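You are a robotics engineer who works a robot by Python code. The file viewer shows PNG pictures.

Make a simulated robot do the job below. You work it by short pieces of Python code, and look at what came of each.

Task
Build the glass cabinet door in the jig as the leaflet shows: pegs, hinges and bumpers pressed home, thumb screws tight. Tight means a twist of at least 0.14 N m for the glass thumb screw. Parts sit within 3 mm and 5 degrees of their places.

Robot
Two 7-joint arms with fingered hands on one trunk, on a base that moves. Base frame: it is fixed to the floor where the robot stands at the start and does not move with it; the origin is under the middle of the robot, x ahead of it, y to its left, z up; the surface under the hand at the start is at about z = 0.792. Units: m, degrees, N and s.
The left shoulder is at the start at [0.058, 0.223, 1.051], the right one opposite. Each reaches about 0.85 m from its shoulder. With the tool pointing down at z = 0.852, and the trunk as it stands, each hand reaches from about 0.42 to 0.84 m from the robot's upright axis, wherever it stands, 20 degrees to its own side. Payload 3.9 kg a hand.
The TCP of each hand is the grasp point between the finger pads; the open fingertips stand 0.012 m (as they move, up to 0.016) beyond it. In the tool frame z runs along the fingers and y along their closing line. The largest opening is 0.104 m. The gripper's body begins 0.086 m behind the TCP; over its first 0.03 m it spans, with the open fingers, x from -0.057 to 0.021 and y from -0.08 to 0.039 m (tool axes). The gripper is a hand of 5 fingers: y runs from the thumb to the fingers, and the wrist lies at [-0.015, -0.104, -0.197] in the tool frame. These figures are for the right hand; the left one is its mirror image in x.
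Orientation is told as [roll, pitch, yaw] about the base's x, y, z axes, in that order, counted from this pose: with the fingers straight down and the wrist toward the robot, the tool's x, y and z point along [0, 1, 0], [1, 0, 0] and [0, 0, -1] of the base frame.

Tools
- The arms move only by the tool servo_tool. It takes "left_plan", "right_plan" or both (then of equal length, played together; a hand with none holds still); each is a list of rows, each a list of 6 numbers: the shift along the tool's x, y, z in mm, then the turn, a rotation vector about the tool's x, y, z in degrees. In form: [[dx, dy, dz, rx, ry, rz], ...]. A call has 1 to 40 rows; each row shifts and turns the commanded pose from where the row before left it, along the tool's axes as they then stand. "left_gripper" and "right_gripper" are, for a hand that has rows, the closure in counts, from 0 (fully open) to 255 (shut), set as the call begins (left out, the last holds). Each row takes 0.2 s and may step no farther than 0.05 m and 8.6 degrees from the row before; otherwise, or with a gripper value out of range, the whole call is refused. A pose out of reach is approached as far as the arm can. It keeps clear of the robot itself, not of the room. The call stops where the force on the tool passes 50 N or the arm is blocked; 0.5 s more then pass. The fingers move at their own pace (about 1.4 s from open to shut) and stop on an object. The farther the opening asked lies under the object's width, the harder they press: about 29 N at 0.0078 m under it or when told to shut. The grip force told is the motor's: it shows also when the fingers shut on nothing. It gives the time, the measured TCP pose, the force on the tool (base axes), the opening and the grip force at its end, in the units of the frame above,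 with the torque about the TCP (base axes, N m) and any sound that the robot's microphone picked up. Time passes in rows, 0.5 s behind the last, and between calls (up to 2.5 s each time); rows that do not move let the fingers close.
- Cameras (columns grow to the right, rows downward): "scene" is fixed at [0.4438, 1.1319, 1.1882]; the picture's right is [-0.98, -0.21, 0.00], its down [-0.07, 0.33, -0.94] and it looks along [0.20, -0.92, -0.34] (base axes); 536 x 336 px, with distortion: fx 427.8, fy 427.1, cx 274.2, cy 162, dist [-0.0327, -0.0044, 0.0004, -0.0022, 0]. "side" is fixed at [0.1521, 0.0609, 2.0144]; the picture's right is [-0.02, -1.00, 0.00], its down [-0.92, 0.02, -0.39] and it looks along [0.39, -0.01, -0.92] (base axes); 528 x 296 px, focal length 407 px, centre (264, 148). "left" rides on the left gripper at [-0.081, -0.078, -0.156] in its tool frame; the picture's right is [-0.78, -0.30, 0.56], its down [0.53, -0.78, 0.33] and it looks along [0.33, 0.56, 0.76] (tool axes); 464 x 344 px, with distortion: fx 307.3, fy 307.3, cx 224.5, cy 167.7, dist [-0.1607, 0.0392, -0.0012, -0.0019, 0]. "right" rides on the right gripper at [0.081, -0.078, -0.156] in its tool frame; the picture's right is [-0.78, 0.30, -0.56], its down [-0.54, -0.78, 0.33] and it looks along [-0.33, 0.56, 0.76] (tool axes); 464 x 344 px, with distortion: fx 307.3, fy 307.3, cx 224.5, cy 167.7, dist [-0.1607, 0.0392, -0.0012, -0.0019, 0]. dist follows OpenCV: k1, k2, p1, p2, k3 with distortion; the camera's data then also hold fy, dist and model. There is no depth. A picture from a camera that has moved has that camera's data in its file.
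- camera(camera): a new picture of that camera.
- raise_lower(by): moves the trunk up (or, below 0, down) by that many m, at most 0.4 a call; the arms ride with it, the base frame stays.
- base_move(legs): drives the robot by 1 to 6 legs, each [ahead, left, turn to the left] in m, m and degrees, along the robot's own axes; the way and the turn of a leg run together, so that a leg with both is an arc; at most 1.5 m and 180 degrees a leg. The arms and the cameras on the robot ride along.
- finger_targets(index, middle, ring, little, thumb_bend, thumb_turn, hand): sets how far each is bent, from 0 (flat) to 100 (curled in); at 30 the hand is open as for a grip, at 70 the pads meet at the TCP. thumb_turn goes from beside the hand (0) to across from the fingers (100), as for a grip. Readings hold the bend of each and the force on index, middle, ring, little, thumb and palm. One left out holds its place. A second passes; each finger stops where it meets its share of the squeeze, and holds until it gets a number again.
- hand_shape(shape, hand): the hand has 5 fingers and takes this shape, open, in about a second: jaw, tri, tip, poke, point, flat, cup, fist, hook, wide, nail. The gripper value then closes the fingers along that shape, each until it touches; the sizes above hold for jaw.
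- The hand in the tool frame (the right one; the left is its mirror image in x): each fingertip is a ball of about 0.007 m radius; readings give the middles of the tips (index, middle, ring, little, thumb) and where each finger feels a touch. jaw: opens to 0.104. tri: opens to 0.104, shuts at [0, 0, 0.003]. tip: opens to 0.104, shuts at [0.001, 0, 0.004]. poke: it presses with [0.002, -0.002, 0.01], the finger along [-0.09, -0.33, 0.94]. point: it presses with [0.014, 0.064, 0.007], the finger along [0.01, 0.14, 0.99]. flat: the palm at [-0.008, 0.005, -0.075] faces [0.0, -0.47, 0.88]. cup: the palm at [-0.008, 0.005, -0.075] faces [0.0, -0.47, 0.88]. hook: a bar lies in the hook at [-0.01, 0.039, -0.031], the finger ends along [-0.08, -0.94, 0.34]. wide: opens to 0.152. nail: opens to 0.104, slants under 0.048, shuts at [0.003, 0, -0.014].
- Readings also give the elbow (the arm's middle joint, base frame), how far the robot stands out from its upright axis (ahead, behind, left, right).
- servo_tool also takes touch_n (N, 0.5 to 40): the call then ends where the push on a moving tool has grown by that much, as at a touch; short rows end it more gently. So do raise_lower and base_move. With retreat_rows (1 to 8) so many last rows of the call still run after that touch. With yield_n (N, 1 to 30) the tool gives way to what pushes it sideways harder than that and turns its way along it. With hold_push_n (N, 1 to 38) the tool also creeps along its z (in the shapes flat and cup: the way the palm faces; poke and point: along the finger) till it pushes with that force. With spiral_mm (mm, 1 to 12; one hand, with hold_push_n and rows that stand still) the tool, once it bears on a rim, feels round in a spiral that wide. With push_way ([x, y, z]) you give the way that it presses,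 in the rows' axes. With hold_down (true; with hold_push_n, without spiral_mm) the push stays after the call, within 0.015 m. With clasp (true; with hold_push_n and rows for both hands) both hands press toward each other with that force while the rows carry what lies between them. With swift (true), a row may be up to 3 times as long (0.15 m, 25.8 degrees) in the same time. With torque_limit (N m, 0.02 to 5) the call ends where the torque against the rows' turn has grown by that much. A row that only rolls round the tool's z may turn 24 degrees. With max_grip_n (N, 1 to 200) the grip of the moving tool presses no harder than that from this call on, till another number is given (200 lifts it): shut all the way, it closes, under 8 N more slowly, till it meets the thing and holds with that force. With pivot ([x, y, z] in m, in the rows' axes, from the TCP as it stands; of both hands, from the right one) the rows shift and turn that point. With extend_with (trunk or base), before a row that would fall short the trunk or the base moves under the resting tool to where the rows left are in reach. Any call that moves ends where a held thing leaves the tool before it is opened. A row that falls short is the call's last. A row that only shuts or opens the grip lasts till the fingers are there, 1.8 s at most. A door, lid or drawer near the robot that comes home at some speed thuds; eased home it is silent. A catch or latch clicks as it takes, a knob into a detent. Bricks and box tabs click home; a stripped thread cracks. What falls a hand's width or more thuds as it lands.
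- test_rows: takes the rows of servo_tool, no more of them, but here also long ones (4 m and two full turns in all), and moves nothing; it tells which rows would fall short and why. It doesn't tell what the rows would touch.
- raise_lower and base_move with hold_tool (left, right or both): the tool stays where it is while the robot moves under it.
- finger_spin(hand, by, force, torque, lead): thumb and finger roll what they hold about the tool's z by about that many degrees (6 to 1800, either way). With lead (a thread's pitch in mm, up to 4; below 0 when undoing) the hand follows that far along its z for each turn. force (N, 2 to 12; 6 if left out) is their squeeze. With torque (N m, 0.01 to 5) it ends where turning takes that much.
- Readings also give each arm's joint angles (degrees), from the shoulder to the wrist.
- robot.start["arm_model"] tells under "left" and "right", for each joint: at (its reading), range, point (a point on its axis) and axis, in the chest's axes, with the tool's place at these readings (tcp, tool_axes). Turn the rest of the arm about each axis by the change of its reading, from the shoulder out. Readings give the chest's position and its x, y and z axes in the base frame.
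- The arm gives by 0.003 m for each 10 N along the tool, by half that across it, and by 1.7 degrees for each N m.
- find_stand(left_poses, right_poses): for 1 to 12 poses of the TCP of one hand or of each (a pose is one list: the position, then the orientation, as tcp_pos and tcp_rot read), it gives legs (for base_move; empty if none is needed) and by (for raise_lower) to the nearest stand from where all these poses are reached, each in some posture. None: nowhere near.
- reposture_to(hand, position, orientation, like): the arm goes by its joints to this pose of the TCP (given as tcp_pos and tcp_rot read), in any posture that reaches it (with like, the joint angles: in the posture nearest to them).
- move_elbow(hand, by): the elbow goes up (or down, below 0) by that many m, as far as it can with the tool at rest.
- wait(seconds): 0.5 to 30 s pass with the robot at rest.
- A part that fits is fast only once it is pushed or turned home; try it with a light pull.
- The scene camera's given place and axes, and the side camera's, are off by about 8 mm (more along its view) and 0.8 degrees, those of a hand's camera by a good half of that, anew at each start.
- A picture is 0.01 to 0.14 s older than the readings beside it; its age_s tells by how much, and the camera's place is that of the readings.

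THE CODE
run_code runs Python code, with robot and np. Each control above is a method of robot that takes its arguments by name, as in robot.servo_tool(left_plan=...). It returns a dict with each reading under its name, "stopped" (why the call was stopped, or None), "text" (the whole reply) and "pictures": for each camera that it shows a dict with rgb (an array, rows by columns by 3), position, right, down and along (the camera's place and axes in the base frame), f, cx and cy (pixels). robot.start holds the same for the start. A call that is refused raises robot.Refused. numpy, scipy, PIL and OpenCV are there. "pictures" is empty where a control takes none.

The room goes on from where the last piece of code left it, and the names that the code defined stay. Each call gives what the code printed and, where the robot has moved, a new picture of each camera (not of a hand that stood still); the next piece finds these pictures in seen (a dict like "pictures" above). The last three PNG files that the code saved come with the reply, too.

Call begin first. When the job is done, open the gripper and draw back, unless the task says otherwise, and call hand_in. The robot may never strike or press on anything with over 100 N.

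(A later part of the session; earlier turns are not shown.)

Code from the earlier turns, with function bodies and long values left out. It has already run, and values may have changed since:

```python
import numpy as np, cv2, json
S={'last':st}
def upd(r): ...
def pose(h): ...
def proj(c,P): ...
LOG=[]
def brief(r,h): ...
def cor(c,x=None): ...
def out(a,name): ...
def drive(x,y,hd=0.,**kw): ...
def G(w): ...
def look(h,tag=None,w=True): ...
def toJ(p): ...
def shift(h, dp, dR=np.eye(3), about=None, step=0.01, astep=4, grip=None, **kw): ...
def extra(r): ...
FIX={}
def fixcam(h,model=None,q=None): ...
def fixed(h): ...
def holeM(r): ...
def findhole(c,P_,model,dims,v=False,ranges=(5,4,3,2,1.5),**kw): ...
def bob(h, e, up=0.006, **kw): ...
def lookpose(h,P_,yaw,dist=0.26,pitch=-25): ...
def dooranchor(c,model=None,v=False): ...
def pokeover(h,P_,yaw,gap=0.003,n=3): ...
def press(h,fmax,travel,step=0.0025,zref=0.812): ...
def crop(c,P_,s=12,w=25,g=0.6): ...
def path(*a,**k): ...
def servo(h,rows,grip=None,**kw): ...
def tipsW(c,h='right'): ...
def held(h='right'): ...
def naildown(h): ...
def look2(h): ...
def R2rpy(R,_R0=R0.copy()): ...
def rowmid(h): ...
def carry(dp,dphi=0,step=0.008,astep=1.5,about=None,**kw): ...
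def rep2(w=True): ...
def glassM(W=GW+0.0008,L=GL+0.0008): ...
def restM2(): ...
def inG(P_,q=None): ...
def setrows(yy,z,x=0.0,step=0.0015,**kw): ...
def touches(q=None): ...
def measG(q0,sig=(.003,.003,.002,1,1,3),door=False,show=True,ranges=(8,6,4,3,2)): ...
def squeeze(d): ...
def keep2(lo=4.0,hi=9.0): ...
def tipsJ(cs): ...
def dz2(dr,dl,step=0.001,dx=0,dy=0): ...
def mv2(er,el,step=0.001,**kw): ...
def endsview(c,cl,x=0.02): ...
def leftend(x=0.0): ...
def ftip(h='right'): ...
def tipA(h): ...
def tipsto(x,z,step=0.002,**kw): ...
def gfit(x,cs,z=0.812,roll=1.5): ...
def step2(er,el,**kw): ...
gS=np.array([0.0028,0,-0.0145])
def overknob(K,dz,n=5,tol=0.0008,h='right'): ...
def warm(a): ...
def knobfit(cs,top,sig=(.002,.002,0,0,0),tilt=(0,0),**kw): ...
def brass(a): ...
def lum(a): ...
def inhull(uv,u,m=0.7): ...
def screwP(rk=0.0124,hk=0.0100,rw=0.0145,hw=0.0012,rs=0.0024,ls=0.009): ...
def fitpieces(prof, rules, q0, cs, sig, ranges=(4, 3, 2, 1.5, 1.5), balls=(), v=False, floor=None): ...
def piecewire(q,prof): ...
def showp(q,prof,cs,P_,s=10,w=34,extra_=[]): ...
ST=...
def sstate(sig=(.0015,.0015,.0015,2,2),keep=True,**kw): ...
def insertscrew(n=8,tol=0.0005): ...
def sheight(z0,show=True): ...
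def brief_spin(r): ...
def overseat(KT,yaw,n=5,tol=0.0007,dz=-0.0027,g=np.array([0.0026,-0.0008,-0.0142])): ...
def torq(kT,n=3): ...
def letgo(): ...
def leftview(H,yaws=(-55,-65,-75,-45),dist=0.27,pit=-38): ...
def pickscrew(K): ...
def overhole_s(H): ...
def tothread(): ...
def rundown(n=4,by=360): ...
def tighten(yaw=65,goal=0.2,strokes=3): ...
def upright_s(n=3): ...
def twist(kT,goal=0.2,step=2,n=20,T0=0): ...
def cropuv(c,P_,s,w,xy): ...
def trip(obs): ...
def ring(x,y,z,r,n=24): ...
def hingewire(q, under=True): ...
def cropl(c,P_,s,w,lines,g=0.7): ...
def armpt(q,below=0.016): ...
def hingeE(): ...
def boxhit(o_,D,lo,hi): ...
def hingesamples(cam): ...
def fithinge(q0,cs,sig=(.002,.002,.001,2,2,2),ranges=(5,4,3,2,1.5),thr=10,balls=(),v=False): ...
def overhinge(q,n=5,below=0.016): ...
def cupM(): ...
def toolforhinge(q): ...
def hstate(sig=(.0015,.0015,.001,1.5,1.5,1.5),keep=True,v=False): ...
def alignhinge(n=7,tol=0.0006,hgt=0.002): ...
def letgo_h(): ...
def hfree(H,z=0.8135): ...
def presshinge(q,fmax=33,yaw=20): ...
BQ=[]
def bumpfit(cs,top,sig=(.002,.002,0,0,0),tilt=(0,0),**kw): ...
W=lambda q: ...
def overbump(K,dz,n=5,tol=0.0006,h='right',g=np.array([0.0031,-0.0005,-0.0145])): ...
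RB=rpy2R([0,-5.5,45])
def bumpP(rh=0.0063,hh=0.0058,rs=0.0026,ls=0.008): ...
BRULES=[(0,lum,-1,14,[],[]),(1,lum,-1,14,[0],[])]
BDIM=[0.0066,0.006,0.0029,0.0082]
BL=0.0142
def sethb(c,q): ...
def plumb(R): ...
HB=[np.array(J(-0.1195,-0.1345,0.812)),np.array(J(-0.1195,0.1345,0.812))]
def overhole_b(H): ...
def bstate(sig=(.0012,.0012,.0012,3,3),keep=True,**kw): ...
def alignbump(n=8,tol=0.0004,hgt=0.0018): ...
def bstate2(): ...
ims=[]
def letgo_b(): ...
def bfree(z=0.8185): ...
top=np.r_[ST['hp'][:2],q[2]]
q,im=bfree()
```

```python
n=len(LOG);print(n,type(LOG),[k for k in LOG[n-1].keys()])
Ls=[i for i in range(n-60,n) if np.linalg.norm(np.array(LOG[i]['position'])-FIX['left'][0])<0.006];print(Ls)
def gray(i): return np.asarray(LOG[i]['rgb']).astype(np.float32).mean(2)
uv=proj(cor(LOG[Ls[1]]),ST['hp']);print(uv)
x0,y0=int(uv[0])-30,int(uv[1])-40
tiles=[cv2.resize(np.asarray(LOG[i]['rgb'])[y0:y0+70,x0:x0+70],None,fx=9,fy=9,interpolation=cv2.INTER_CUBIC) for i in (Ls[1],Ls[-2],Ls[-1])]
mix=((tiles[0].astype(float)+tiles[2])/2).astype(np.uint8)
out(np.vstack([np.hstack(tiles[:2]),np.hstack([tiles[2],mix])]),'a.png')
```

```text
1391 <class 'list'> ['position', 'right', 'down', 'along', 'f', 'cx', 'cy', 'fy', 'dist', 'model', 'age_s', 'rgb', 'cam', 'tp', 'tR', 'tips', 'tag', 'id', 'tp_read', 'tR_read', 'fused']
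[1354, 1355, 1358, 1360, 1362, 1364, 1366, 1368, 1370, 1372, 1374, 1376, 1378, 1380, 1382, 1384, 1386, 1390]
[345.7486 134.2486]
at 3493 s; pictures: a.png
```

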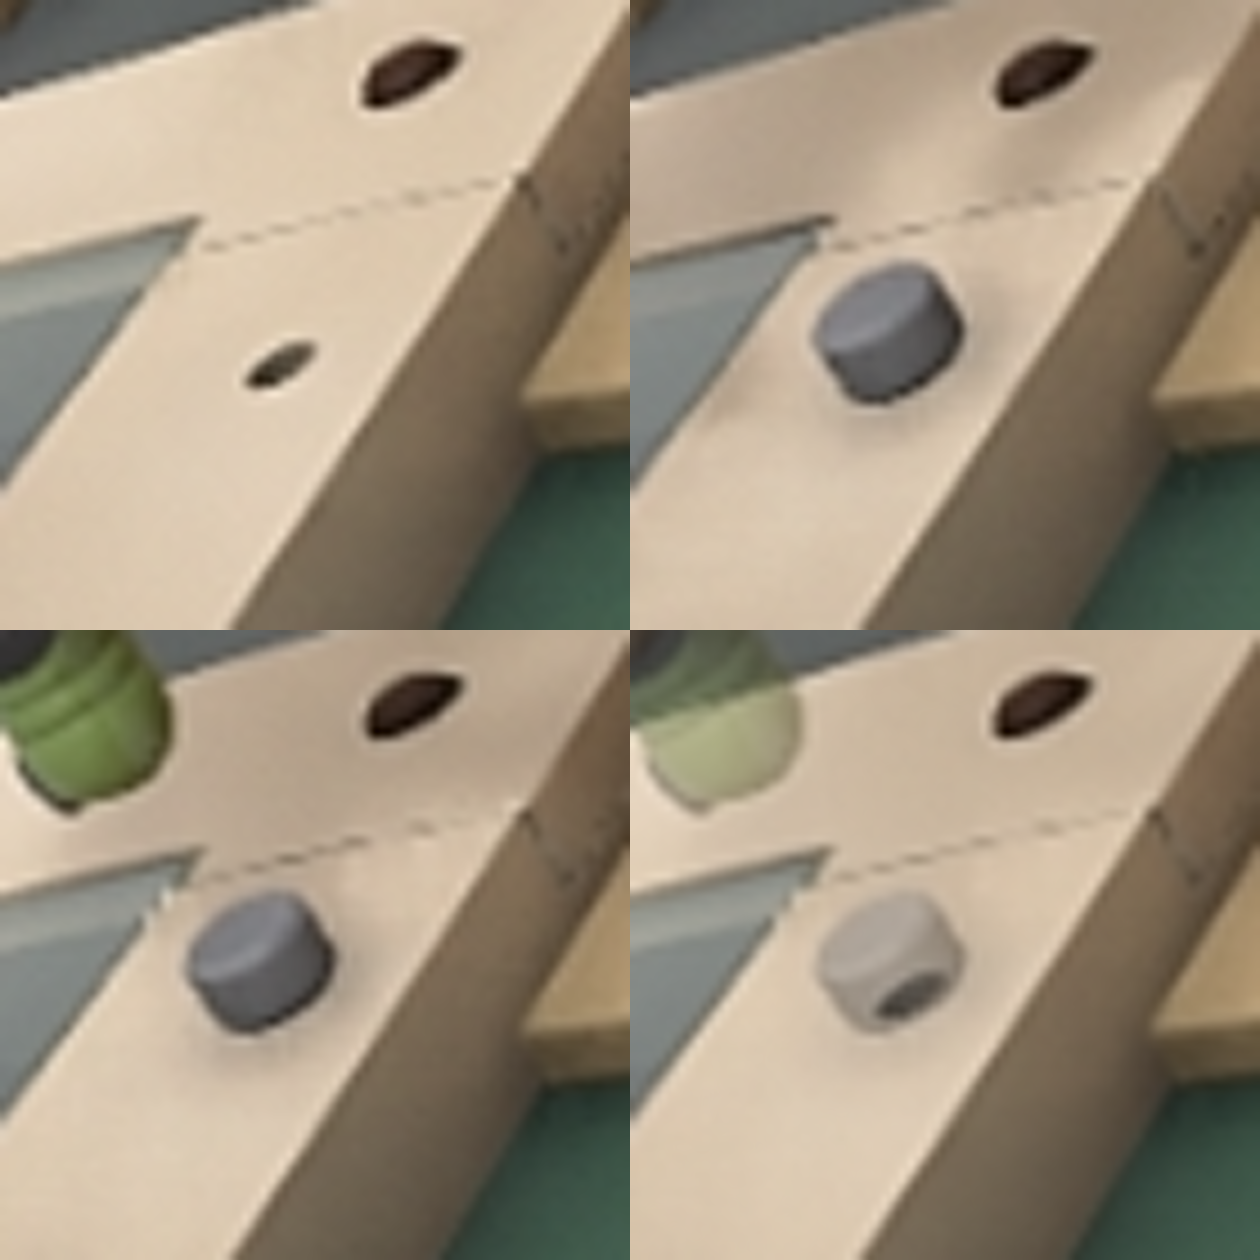

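```python
pl_,Rl_=pose('left');path('left',[(pl_+[0,0.0,0.06],Rl_)],step=0.02)
p,R=pose('right');path('right',[(p+[0,-0.01,0.03],R),(np.array([0.39,-0.26,0.88]),RB)],step=0.02,astep=5)
upd(robot.hand_shape(shape='nail',hand='right'));servo('right',[[0]*6]*3,G(0.025))
drive(-0.12,-0.24)
print(pose('right')[0],pose('left')[0])
Bp=np.r_[BQ[0][:2],0.8022]
path('right',[(np.r_[(Bp-RB@gS)[:2],0.86],RB),(Bp+[0,0,0.028]-RB@gS,RB)],step=0.015)
p,Rl=lookpose('left',Bp+[0,0,0.003],-48,0.27,-38)
path('left',[(np.r_[p[:2],0.90],Rl),(p,Rl)],step=0.025)
cl=fixcam('left')
c=look('right');q=bumpfit([c],Bp,v=True);ql=bumpfit([cl],q[:3],v=True);K=q[:3]
out(np.hstack([cropl(c,K,9,40,W(q)),cropl(cl,K+[0,0,0.004],9,40,W(ql))]),'a.png')
```

```text
left pos [0.3877, -0.0049, 0.9171] rot [0.2, -35.8, -48.0] F [0.7, 0.4, 0.3] T [0.0, 0.02, -0.02] w 0.096 gf 0.1 ff [0.0, 0.0, 0.1, 0.0, 0.0, 0.0] stopped None {}
right pos [0.3923, -0.2576, 0.8796] rot [0.1, -5.7, 45.2] F [-0.3, -0.2, -0.3] T [0.0, 0.0, 0.02] w 0.0 gf 0.0 ff [0.0, 0.1, 0.1, 0.1, 0.0, 0.1] stopped None {}
base [-0.1256 -0.2464 -0.    ] None {}
[ 0.4092 -0.4934  0.8794] [ 0.4043 -0.2402  0.9162]
right pos [0.3962, -0.5205, 0.8111] rot [0.1, -5.6, 45.1] F [0.2, 0.0, 0.5] T [-0.02, -0.02, 0.01] w 0.0254 gf 0.1 ff [0.0, 0.1, 0.0, 0.0, 0.0, 0.1] stopped None {}
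left pos [0.3859, -0.3834, 0.8408] rot [0.0, -37.9, -47.9] F [1.4, -0.2, -0.3] T [0.0, 0.0, 0.0] w 0.096 gf 0.0 ff [0.1, 0.0, 0.0, 0.1, 0.1, 0.1] stopped None {}
cyl [ 0.3927 -0.5198  0.8022  0.      0.      0.0063  0.0055] [47]
cyl [ 0.3914 -0.5173  0.8022  0.      0.      0.0063  0.0055] [26]
at 3507 s; pictures: scene, right, left, side, a.png
```

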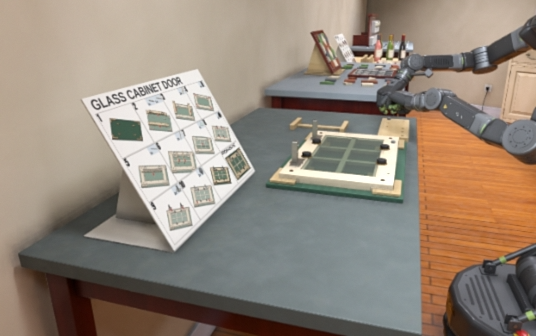

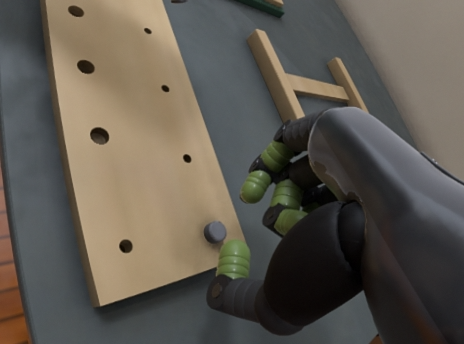

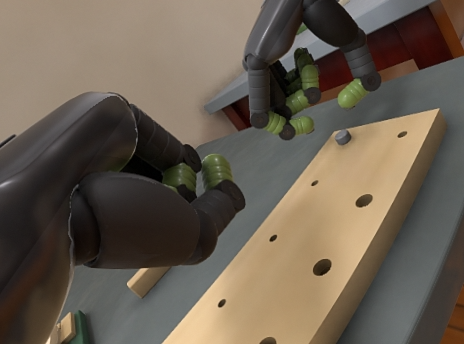

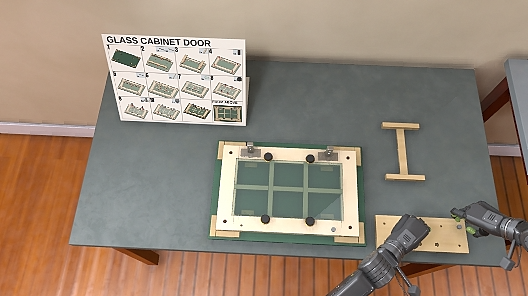

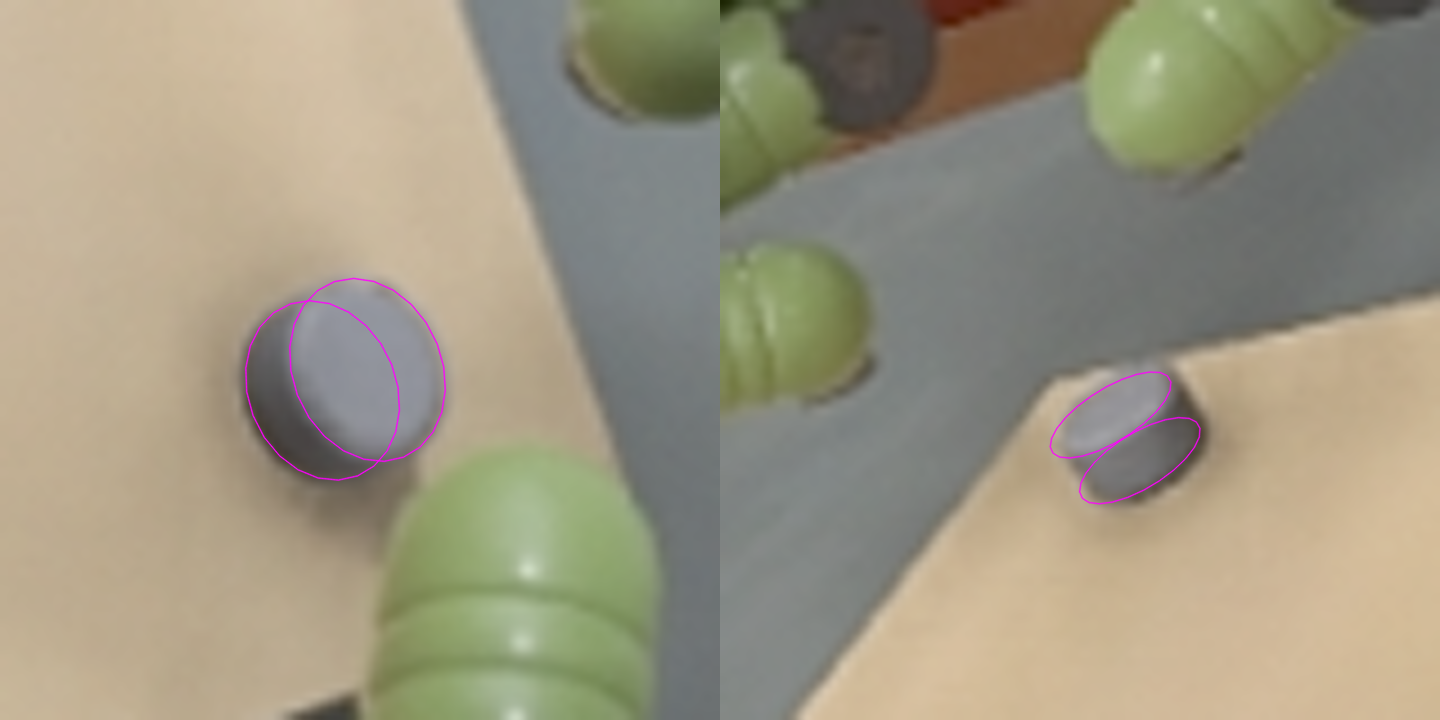

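```python
servo('right',[[0]*6]*3,G(0.0215))
c,K=overbump(K,0.005)
naildown('right')
c=look('right');q=bumpfit([c],K);d=c['tR'].T@(q[:3]-c['tp']);print('bumper in tool',(d*1000).round(1),S['last']['right_fingertips'][::4],[t_.round(4) for t_ in tipsW(c)])
cl=fixed('left')
out(np.hstack([cropl(c,K,9,40,W(q)),cropl(cl,K+[0,0,0.004],9,40,[])]),'a.png')
```

```text
off [-1.2 -2.3 20.1]
  off [ 0.3 -0.1  2.5]
  off [-0.5  0.1  0.2]
  down [0.3987, -0.5207, 0.7915] [0.16, 0.13, 1.6] [0.0, 0.2, 0.0, 0.1, 2.1, 0.0] [None, None, None, None, [-0.0009, -0.0205, -0.007]]
bumper in tool [  3.7  -2.2 -12.1] [[0.0016, 0.0184, -0.014], [0.0028, -0.0192, -0.0155]] [array([ 0.4101, -0.5067,  0.8061]), array([ 0.3828, -0.5325,  0.8039])]
at 3518 s; pictures: scene, right, side, a.png
```

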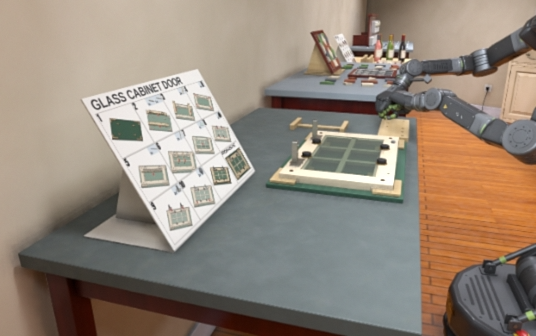

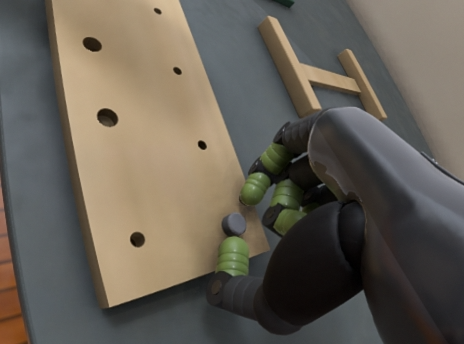

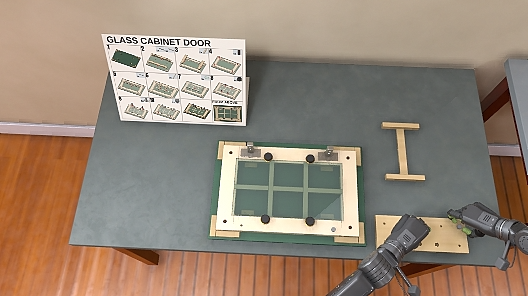

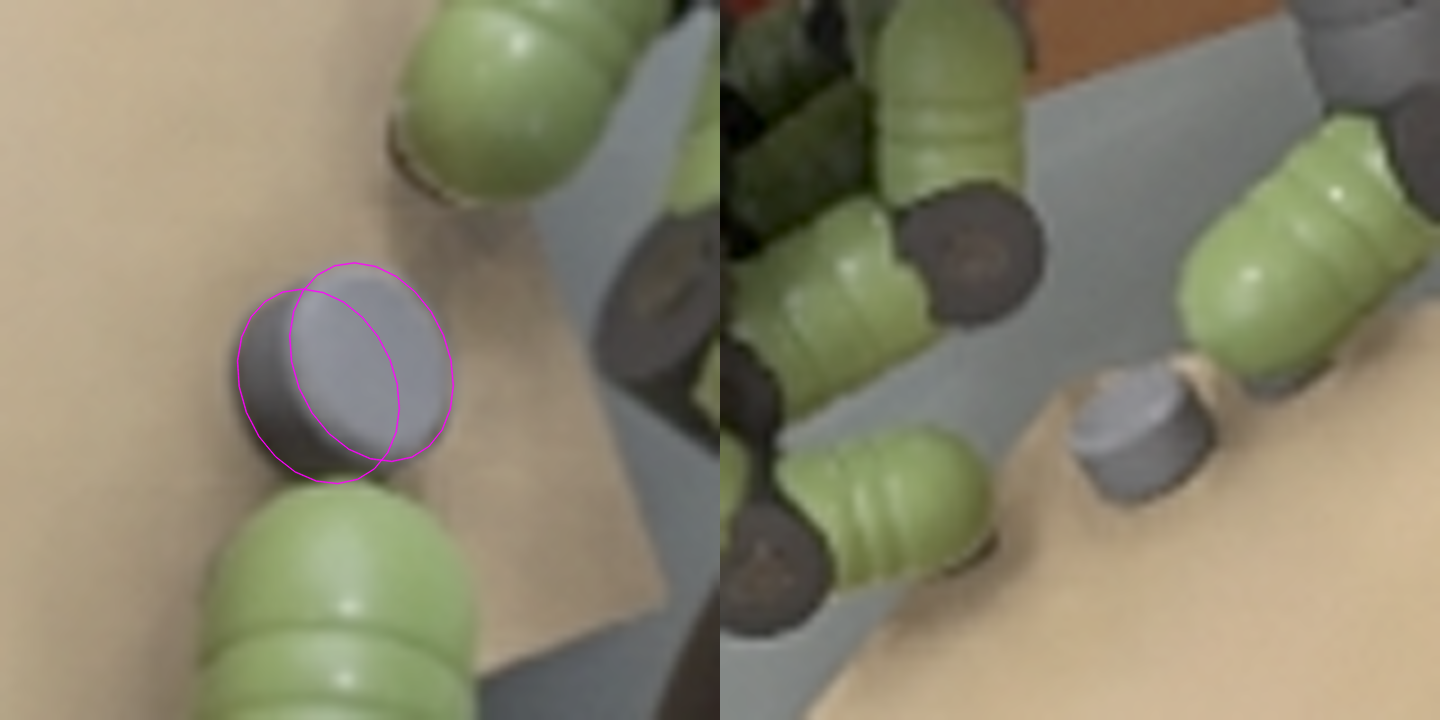

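```python
for k in range(4):
    p,R=pose('right');e=R@np.array([d[0]-0.0029,(d[1]+0.0010)*0.6,0]);e[2]=0.0012
    bob('right',e*[0.8,0.8,1],up=0.004);naildown('right')
    c=look('right');tz=tipsW(c)[1][2]
    q=bumpfit([c],np.r_[K[:2],tz-0.0006]);d=c['tR'].T@(q[:3]-c['tp']);print('bumper in tool',(d*1000).round(1),proj(cor(c),q[:3]).round(1),[t_.round(4) for t_ in tipsW(c)])
    if abs(d[0]-0.0029)<0.0006 and abs(d[1]+0.001)<0.0016: break
cl=fixed('left')
out(np.hstack([cropl(c,K,9,40,W(q)),cropl(cl,K+[0,0,0.004],9,40,[])]),'a.png')
```

```text
down [0.3965, -0.5212, 0.79] [0.37, 0.28, 1.76] [0.1, 0.1, 0.0, 0.0, 1.0, 0.1] [None, None, None, None, [0.0001, -0.0204, -0.0072]]
bumper in tool [  3.4  -1.1 -13.5] [239.4 220.7] [array([ 0.4076, -0.5077,  0.8059]), array([ 0.3816, -0.5333,  0.804 ])]
at 3521 s; pictures: scene, side, a.png
```

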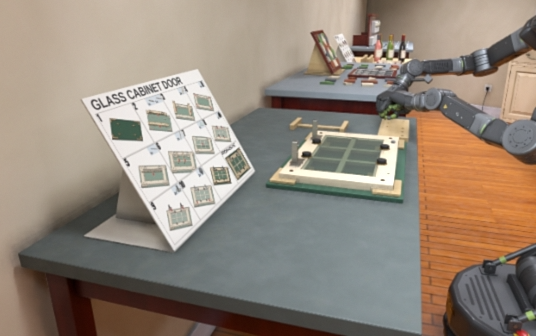

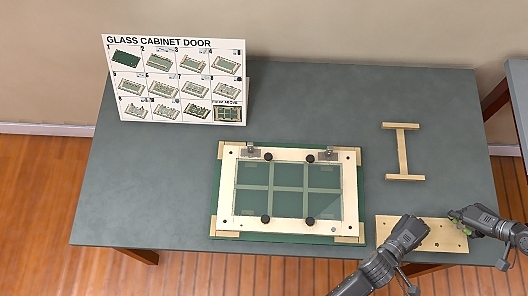

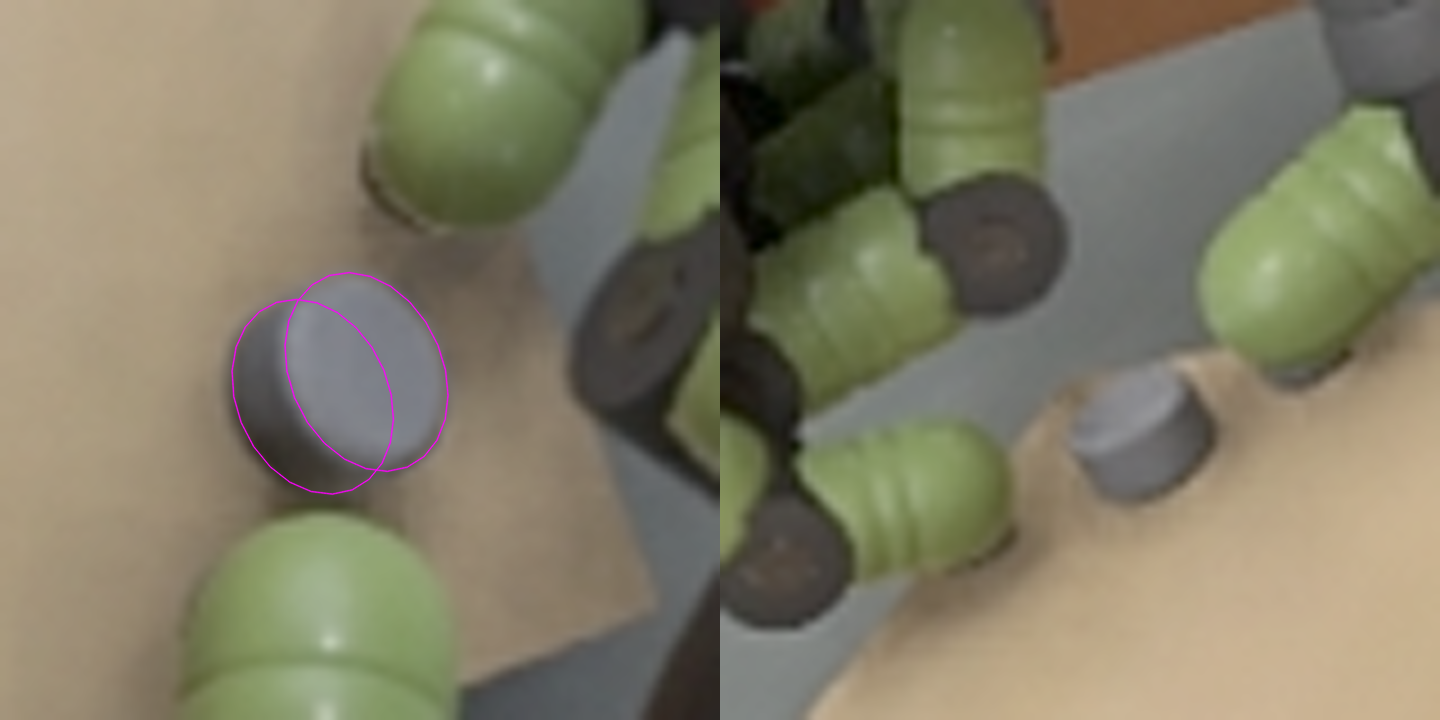

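```python
r=servo('right',[[0]*6]*6,255,max_grip_n=5,hold_push_n=4);brief(r,'right')
r=upd(robot.wait(seconds=0.5));print(r['right_fingertips'][::4],r.get('right_touch'))
ims=[]
for dz in(0,0.005,0.003):
    if dz: r=shift('right',[0,0,dz],step=0.0025);r=upd(robot.wait(seconds=0.6));brief(r,'right');print(r['right_fingertips'][::4],r.get('right_touch'))
    c=look('right');cl=fixed('left');m=np.mean(tipsW(c),0)-[0,0,0.005]
    ims.append(np.vstack([cropl(c,m,8,36,[]),cropl(cl,m+(ql[:3]-K),8,36,[])]))
    if not held(): break
out(np.hstack(ims),'a.png')
```

```text
right pos [0.3966, -0.5198, 0.7902] rot [0.0, -5.8, 45.1] F [0.1, -0.7, 3.2] T [0.01, 0.02, -0.03] w 0.0087 gf 4.7 ff [5.7, 0.0, 0.0, 0.0, 6.7, 0.0] stopped None {}
[[0.0042, 0.0104, -0.0143], [0.003, -0.0132, -0.016]] [[0.0033, 0.0047, -0.013], None, None, None, [0.0011, -0.0088, -0.0111]]
right pos [0.3962, -0.5209, 0.7928] rot [0.1, -5.7, 45.1] F [-0.9, -0.2, 0.8] T [0.01, 0.01, -0.01] w 0.008 gf 5.0 ff [4.0, 0.0, 0.0, 0.1, 4.0, 0.0] stopped None {}
[[0.0042, 0.0104, -0.0143], [0.0032, -0.0125, -0.0151]] [[0.0043, 0.0049, -0.0118], None, None, None, [0.0015, -0.0069, -0.0119]]
right pos [0.3961, -0.5213, 0.7964] rot [0.1, -5.8, 45.1] F [0.9, 0.2, -1.3] T [-0.01, 0.01, 0.0] w 0.008 gf 5.1 ff [3.8, 0.0, 0.0, 0.1, 3.8, 0.0] stopped None {}
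[[0.0042, 0.0104, -0.0143], [0.0032, -0.0125, -0.0151]] [[0.0039, 0.0052, -0.0119], None, None, None, [0.0016, -0.0069, -0.0118]]
at 3529 s; pictures: scene, right, side, a.png
```

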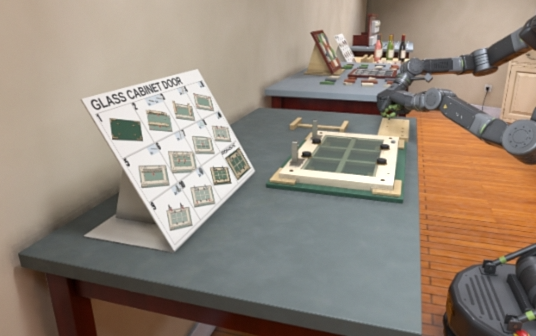

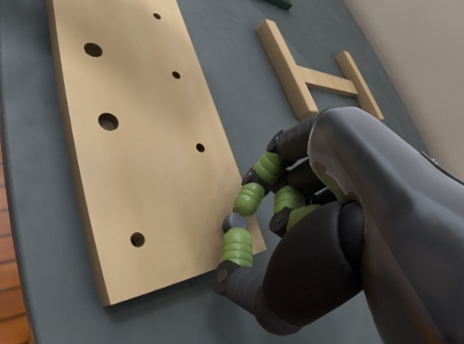

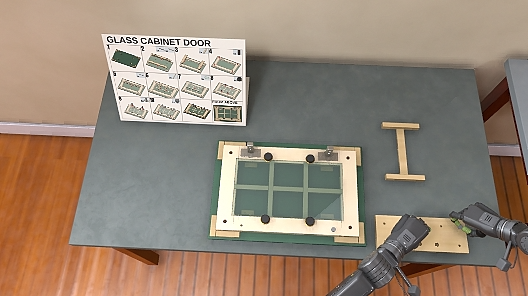

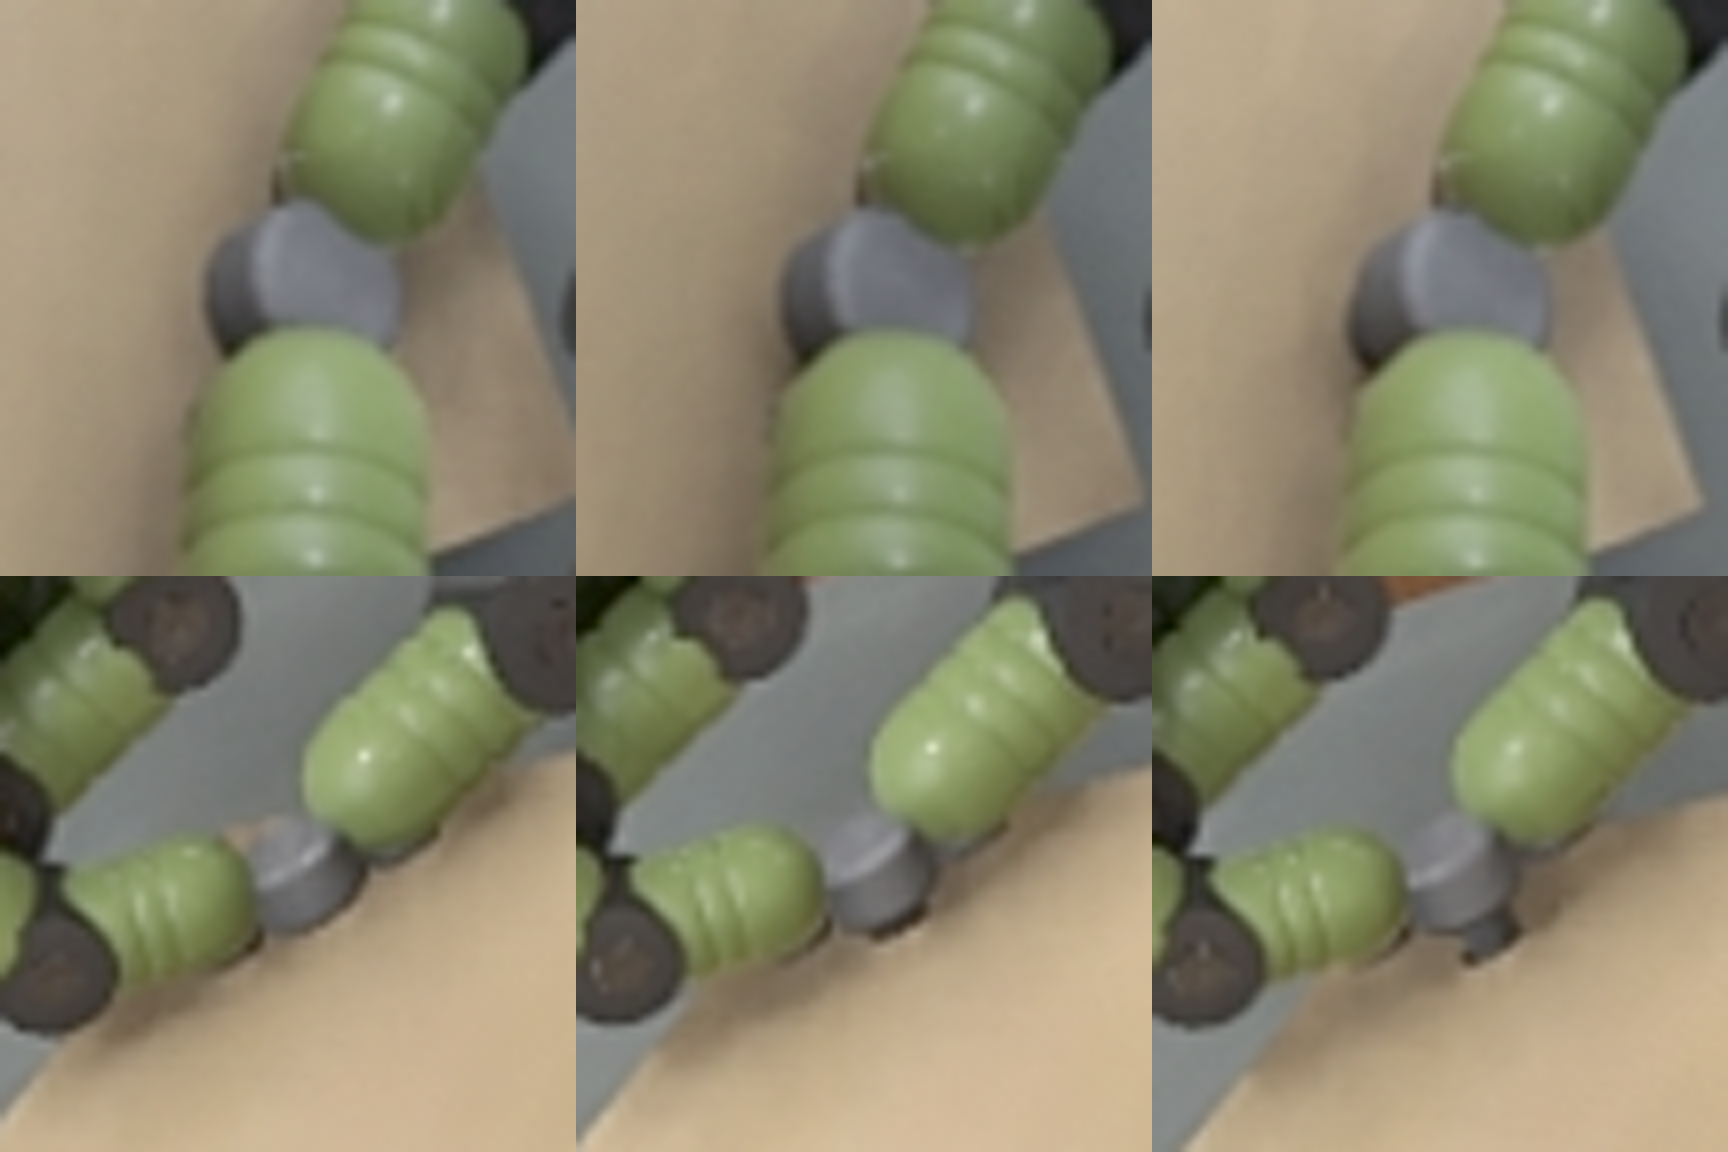

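```python
shift('right',[0,0,0.007],step=0.002);shift('right',[-0.010,0.010,0.001],step=0.003);upd(robot.wait(seconds=3))
c=look('right');cl=fixed('left');cl['position']=cl['position']+(K-ql[:3])
m=np.mean(tipsW(c),0)-[0,0,0.005]
q0=np.r_[c['tp']+c['tR']@np.array([0.003,-0.0015,-0.0128]),0,0,BDIM]
q=fitpieces(bumpP,BRULES,q0,[c,cl],[.0015,.0015,.0015,5,5,0,0,0,0],balls=[(t_,0.0088) for t_ in tipsW(c)],v=True)
sethb(c,q);print(ST['topT'],ST['axT'],held())
out(np.vstack([showp(q,bumpP,[c,cl],m,11,30),np.hstack([crop(c,m,11,30,0.7),crop(cl,m,11,30,0.7)])]),'a.png')
```

```text
fit [ 0.3832 -0.5114  0.8148 -1.6059 -1.4273  0.0066  0.006   0.0029  0.0082] [18, 5, 8, 12] med 0.19
[ 0.003  -0.0023 -0.0116] [-0.0385 -0.1025  0.994 ] True
at 3535 s; pictures: scene, right, side, a.png
```

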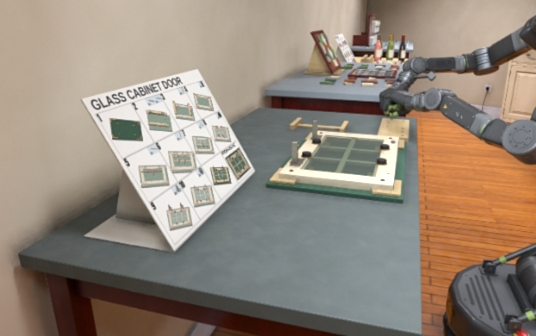

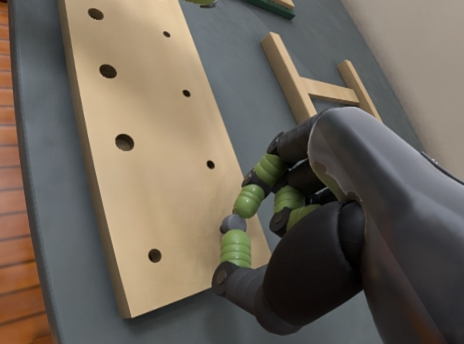

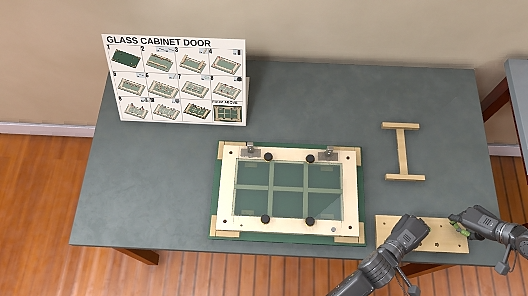

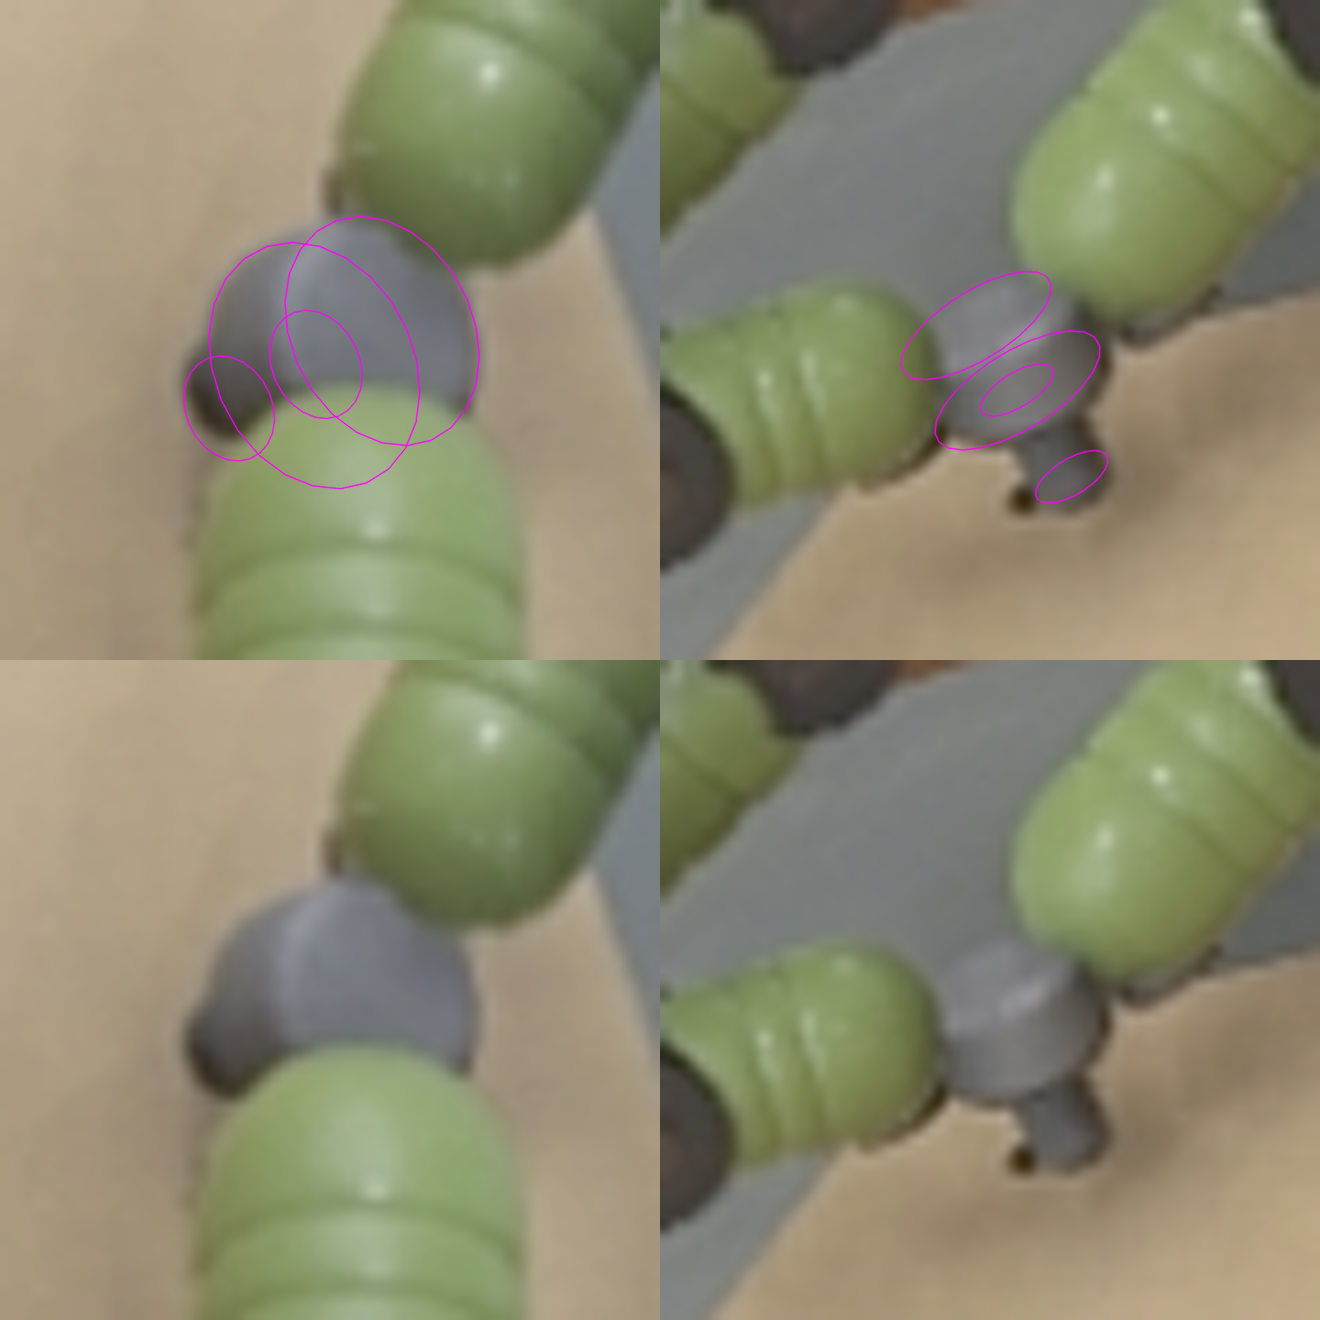

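```python
pl_,Rl_=pose('left')
path('left',[(pl_+[0,0.01,0.05],Rl_),(np.array([0.39,-0.25,0.915]),Rl_)],step=0.02)
p,R=pose('right');Rb=plumb(R);print(R2rpy(Rb))
path('right',[(p+[0,0,0.01],R),(np.array([0.40,-0.46,0.848]),Rb)],step=0.008,astep=2)
print(held())
drive(-0.12,0.26)
print(held(),pose('right')[0],pose('left')[0],S['last']['right_finger forces'])
H=HB[1]
c=look('right');dooranchor(c);hr0=findhole(c,H,holeM,[0.0032],v=True)[:3];print(toJ(hr0))
```

```text
left pos [0.3907, -0.2492, 0.9157] rot [-0.2, -38.0, -47.9] F [0.1, 0.8, -0.2] T [0.01, -0.03, 0.01] w 0.096 gf 0.1 ff [0.0, 0.0, 0.0, 0.0, 0.0, 0.1] stopped None {}
[ 2.2169 -5.8829 44.9743]
right pos [0.3992, -0.4596, 0.848] rot [2.1, -5.7, 44.8] F [-0.2, -0.1, -0.1] T [0.0, 0.01, 0.02] w 0.0065 gf 4.6 ff [4.3, 0.1, 0.0, 0.1, 4.3, 0.1] stopped None {}
True
base [-0.1198  0.2602 -0.6   ] None {}
True [0.4047 0.0396 0.849 ] [0.3993 0.2495 0.9157] [4.1, 0.1, 0.1, 0.0, 4.2, 0.0]
fit [ 0.4081  0.1258  0.812  -4.021   0.0032] n [16] med 0.09 offs [0.]
[-0.1199  0.1355  0.812 ]
at 3543 s; pictures: scene, right, left, side
```

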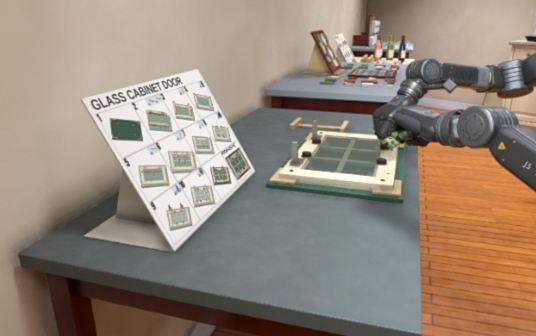

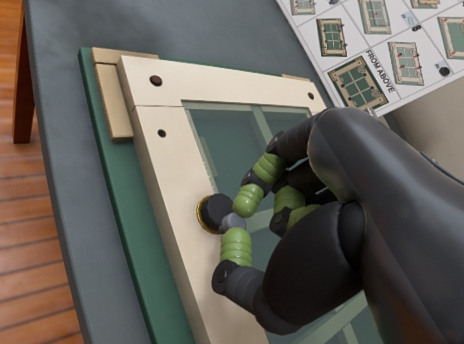

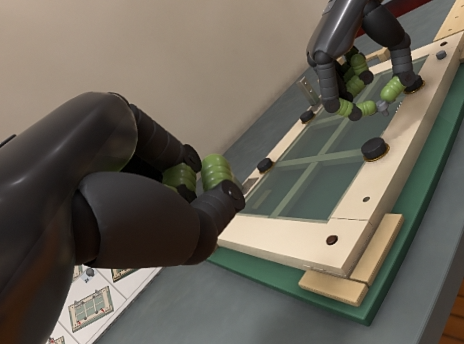

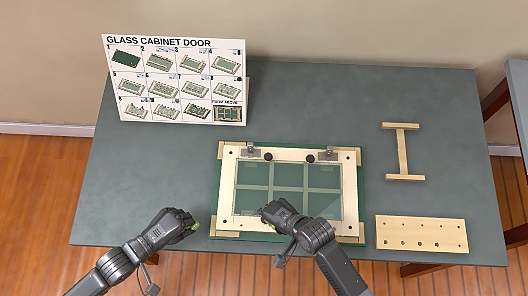

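```python
cl=leftview(H,yaws=(-48,-55,-65),pit=-36)
im0=overhole_b(H)
p,R=pose('right');tip=p+R@(ST['topT']+ST['axT']*BL)
e=ST['hp']+[0,0,0.0065]-tip
shift('right',[e[0],e[1],0],step=0.004);shift('right',[0,0,e[2]],step=0.003)
tip,q,im1=bstate(v=True);tip,q,im2=bstate(v=True)
out(im0,'b.png');out(np.vstack([im1,im2]),'a.png')
```

```text
left pos [0.4027, 0.2617, 0.8574] rot [-0.1, -35.8, -47.8] F [-0.1, 0.5, -0.2] T [-0.01, 0.0, -0.03] w 0.096 gf 0.1 ff [0.1, 0.0, 0.0, 0.0, 0.1, 0.0] stopped None {}
fit [ 0.4083  0.1255  0.812  -4.021   0.0032] n [16] med 0.05 offs [0.]
right pos [0.409, 0.1229, 0.8353] rot [2.1, -5.6, 44.3] F [-0.2, 0.1, -0.7] T [0.0, 0.03, 0.01] w 0.0062 gf 4.9 ff [4.5, 0.0, 0.0, 0.0, 4.7, 0.1] stopped None {}
fit [ 0.4082  0.1255  0.812  -4.021   0.0032] n [16] med 0.3 offs [0.]
  hole [-119.8  135.2  812. ] [-0.1  0.1  0. ]
fit [ 0.4072  0.1261  0.8322 -0.0221 -0.307   0.0066  0.006   0.0029  0.0082] [14, 1, 11, 13] med 0.17
  tip-hole [-0.9  0.6  6. ] tilt [-0.  -0.3] in tool [  3.1  -2.  -11. ] F [-0.27, -0.04, 0.11]
fit [ 0.4072  0.1259  0.832   0.047  -0.4211  0.0066  0.006   0.0029  0.0082] [13, 1, 11, 13] med 0.16
  tip-hole [-0.8  0.4  5.8] tilt [ 0.  -0.4] in tool [  3.   -1.9 -10.7] F [0.07, -0.41, 0.07]
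at 3552 s; pictures: scene, right, left, side, b.png, a.png
```

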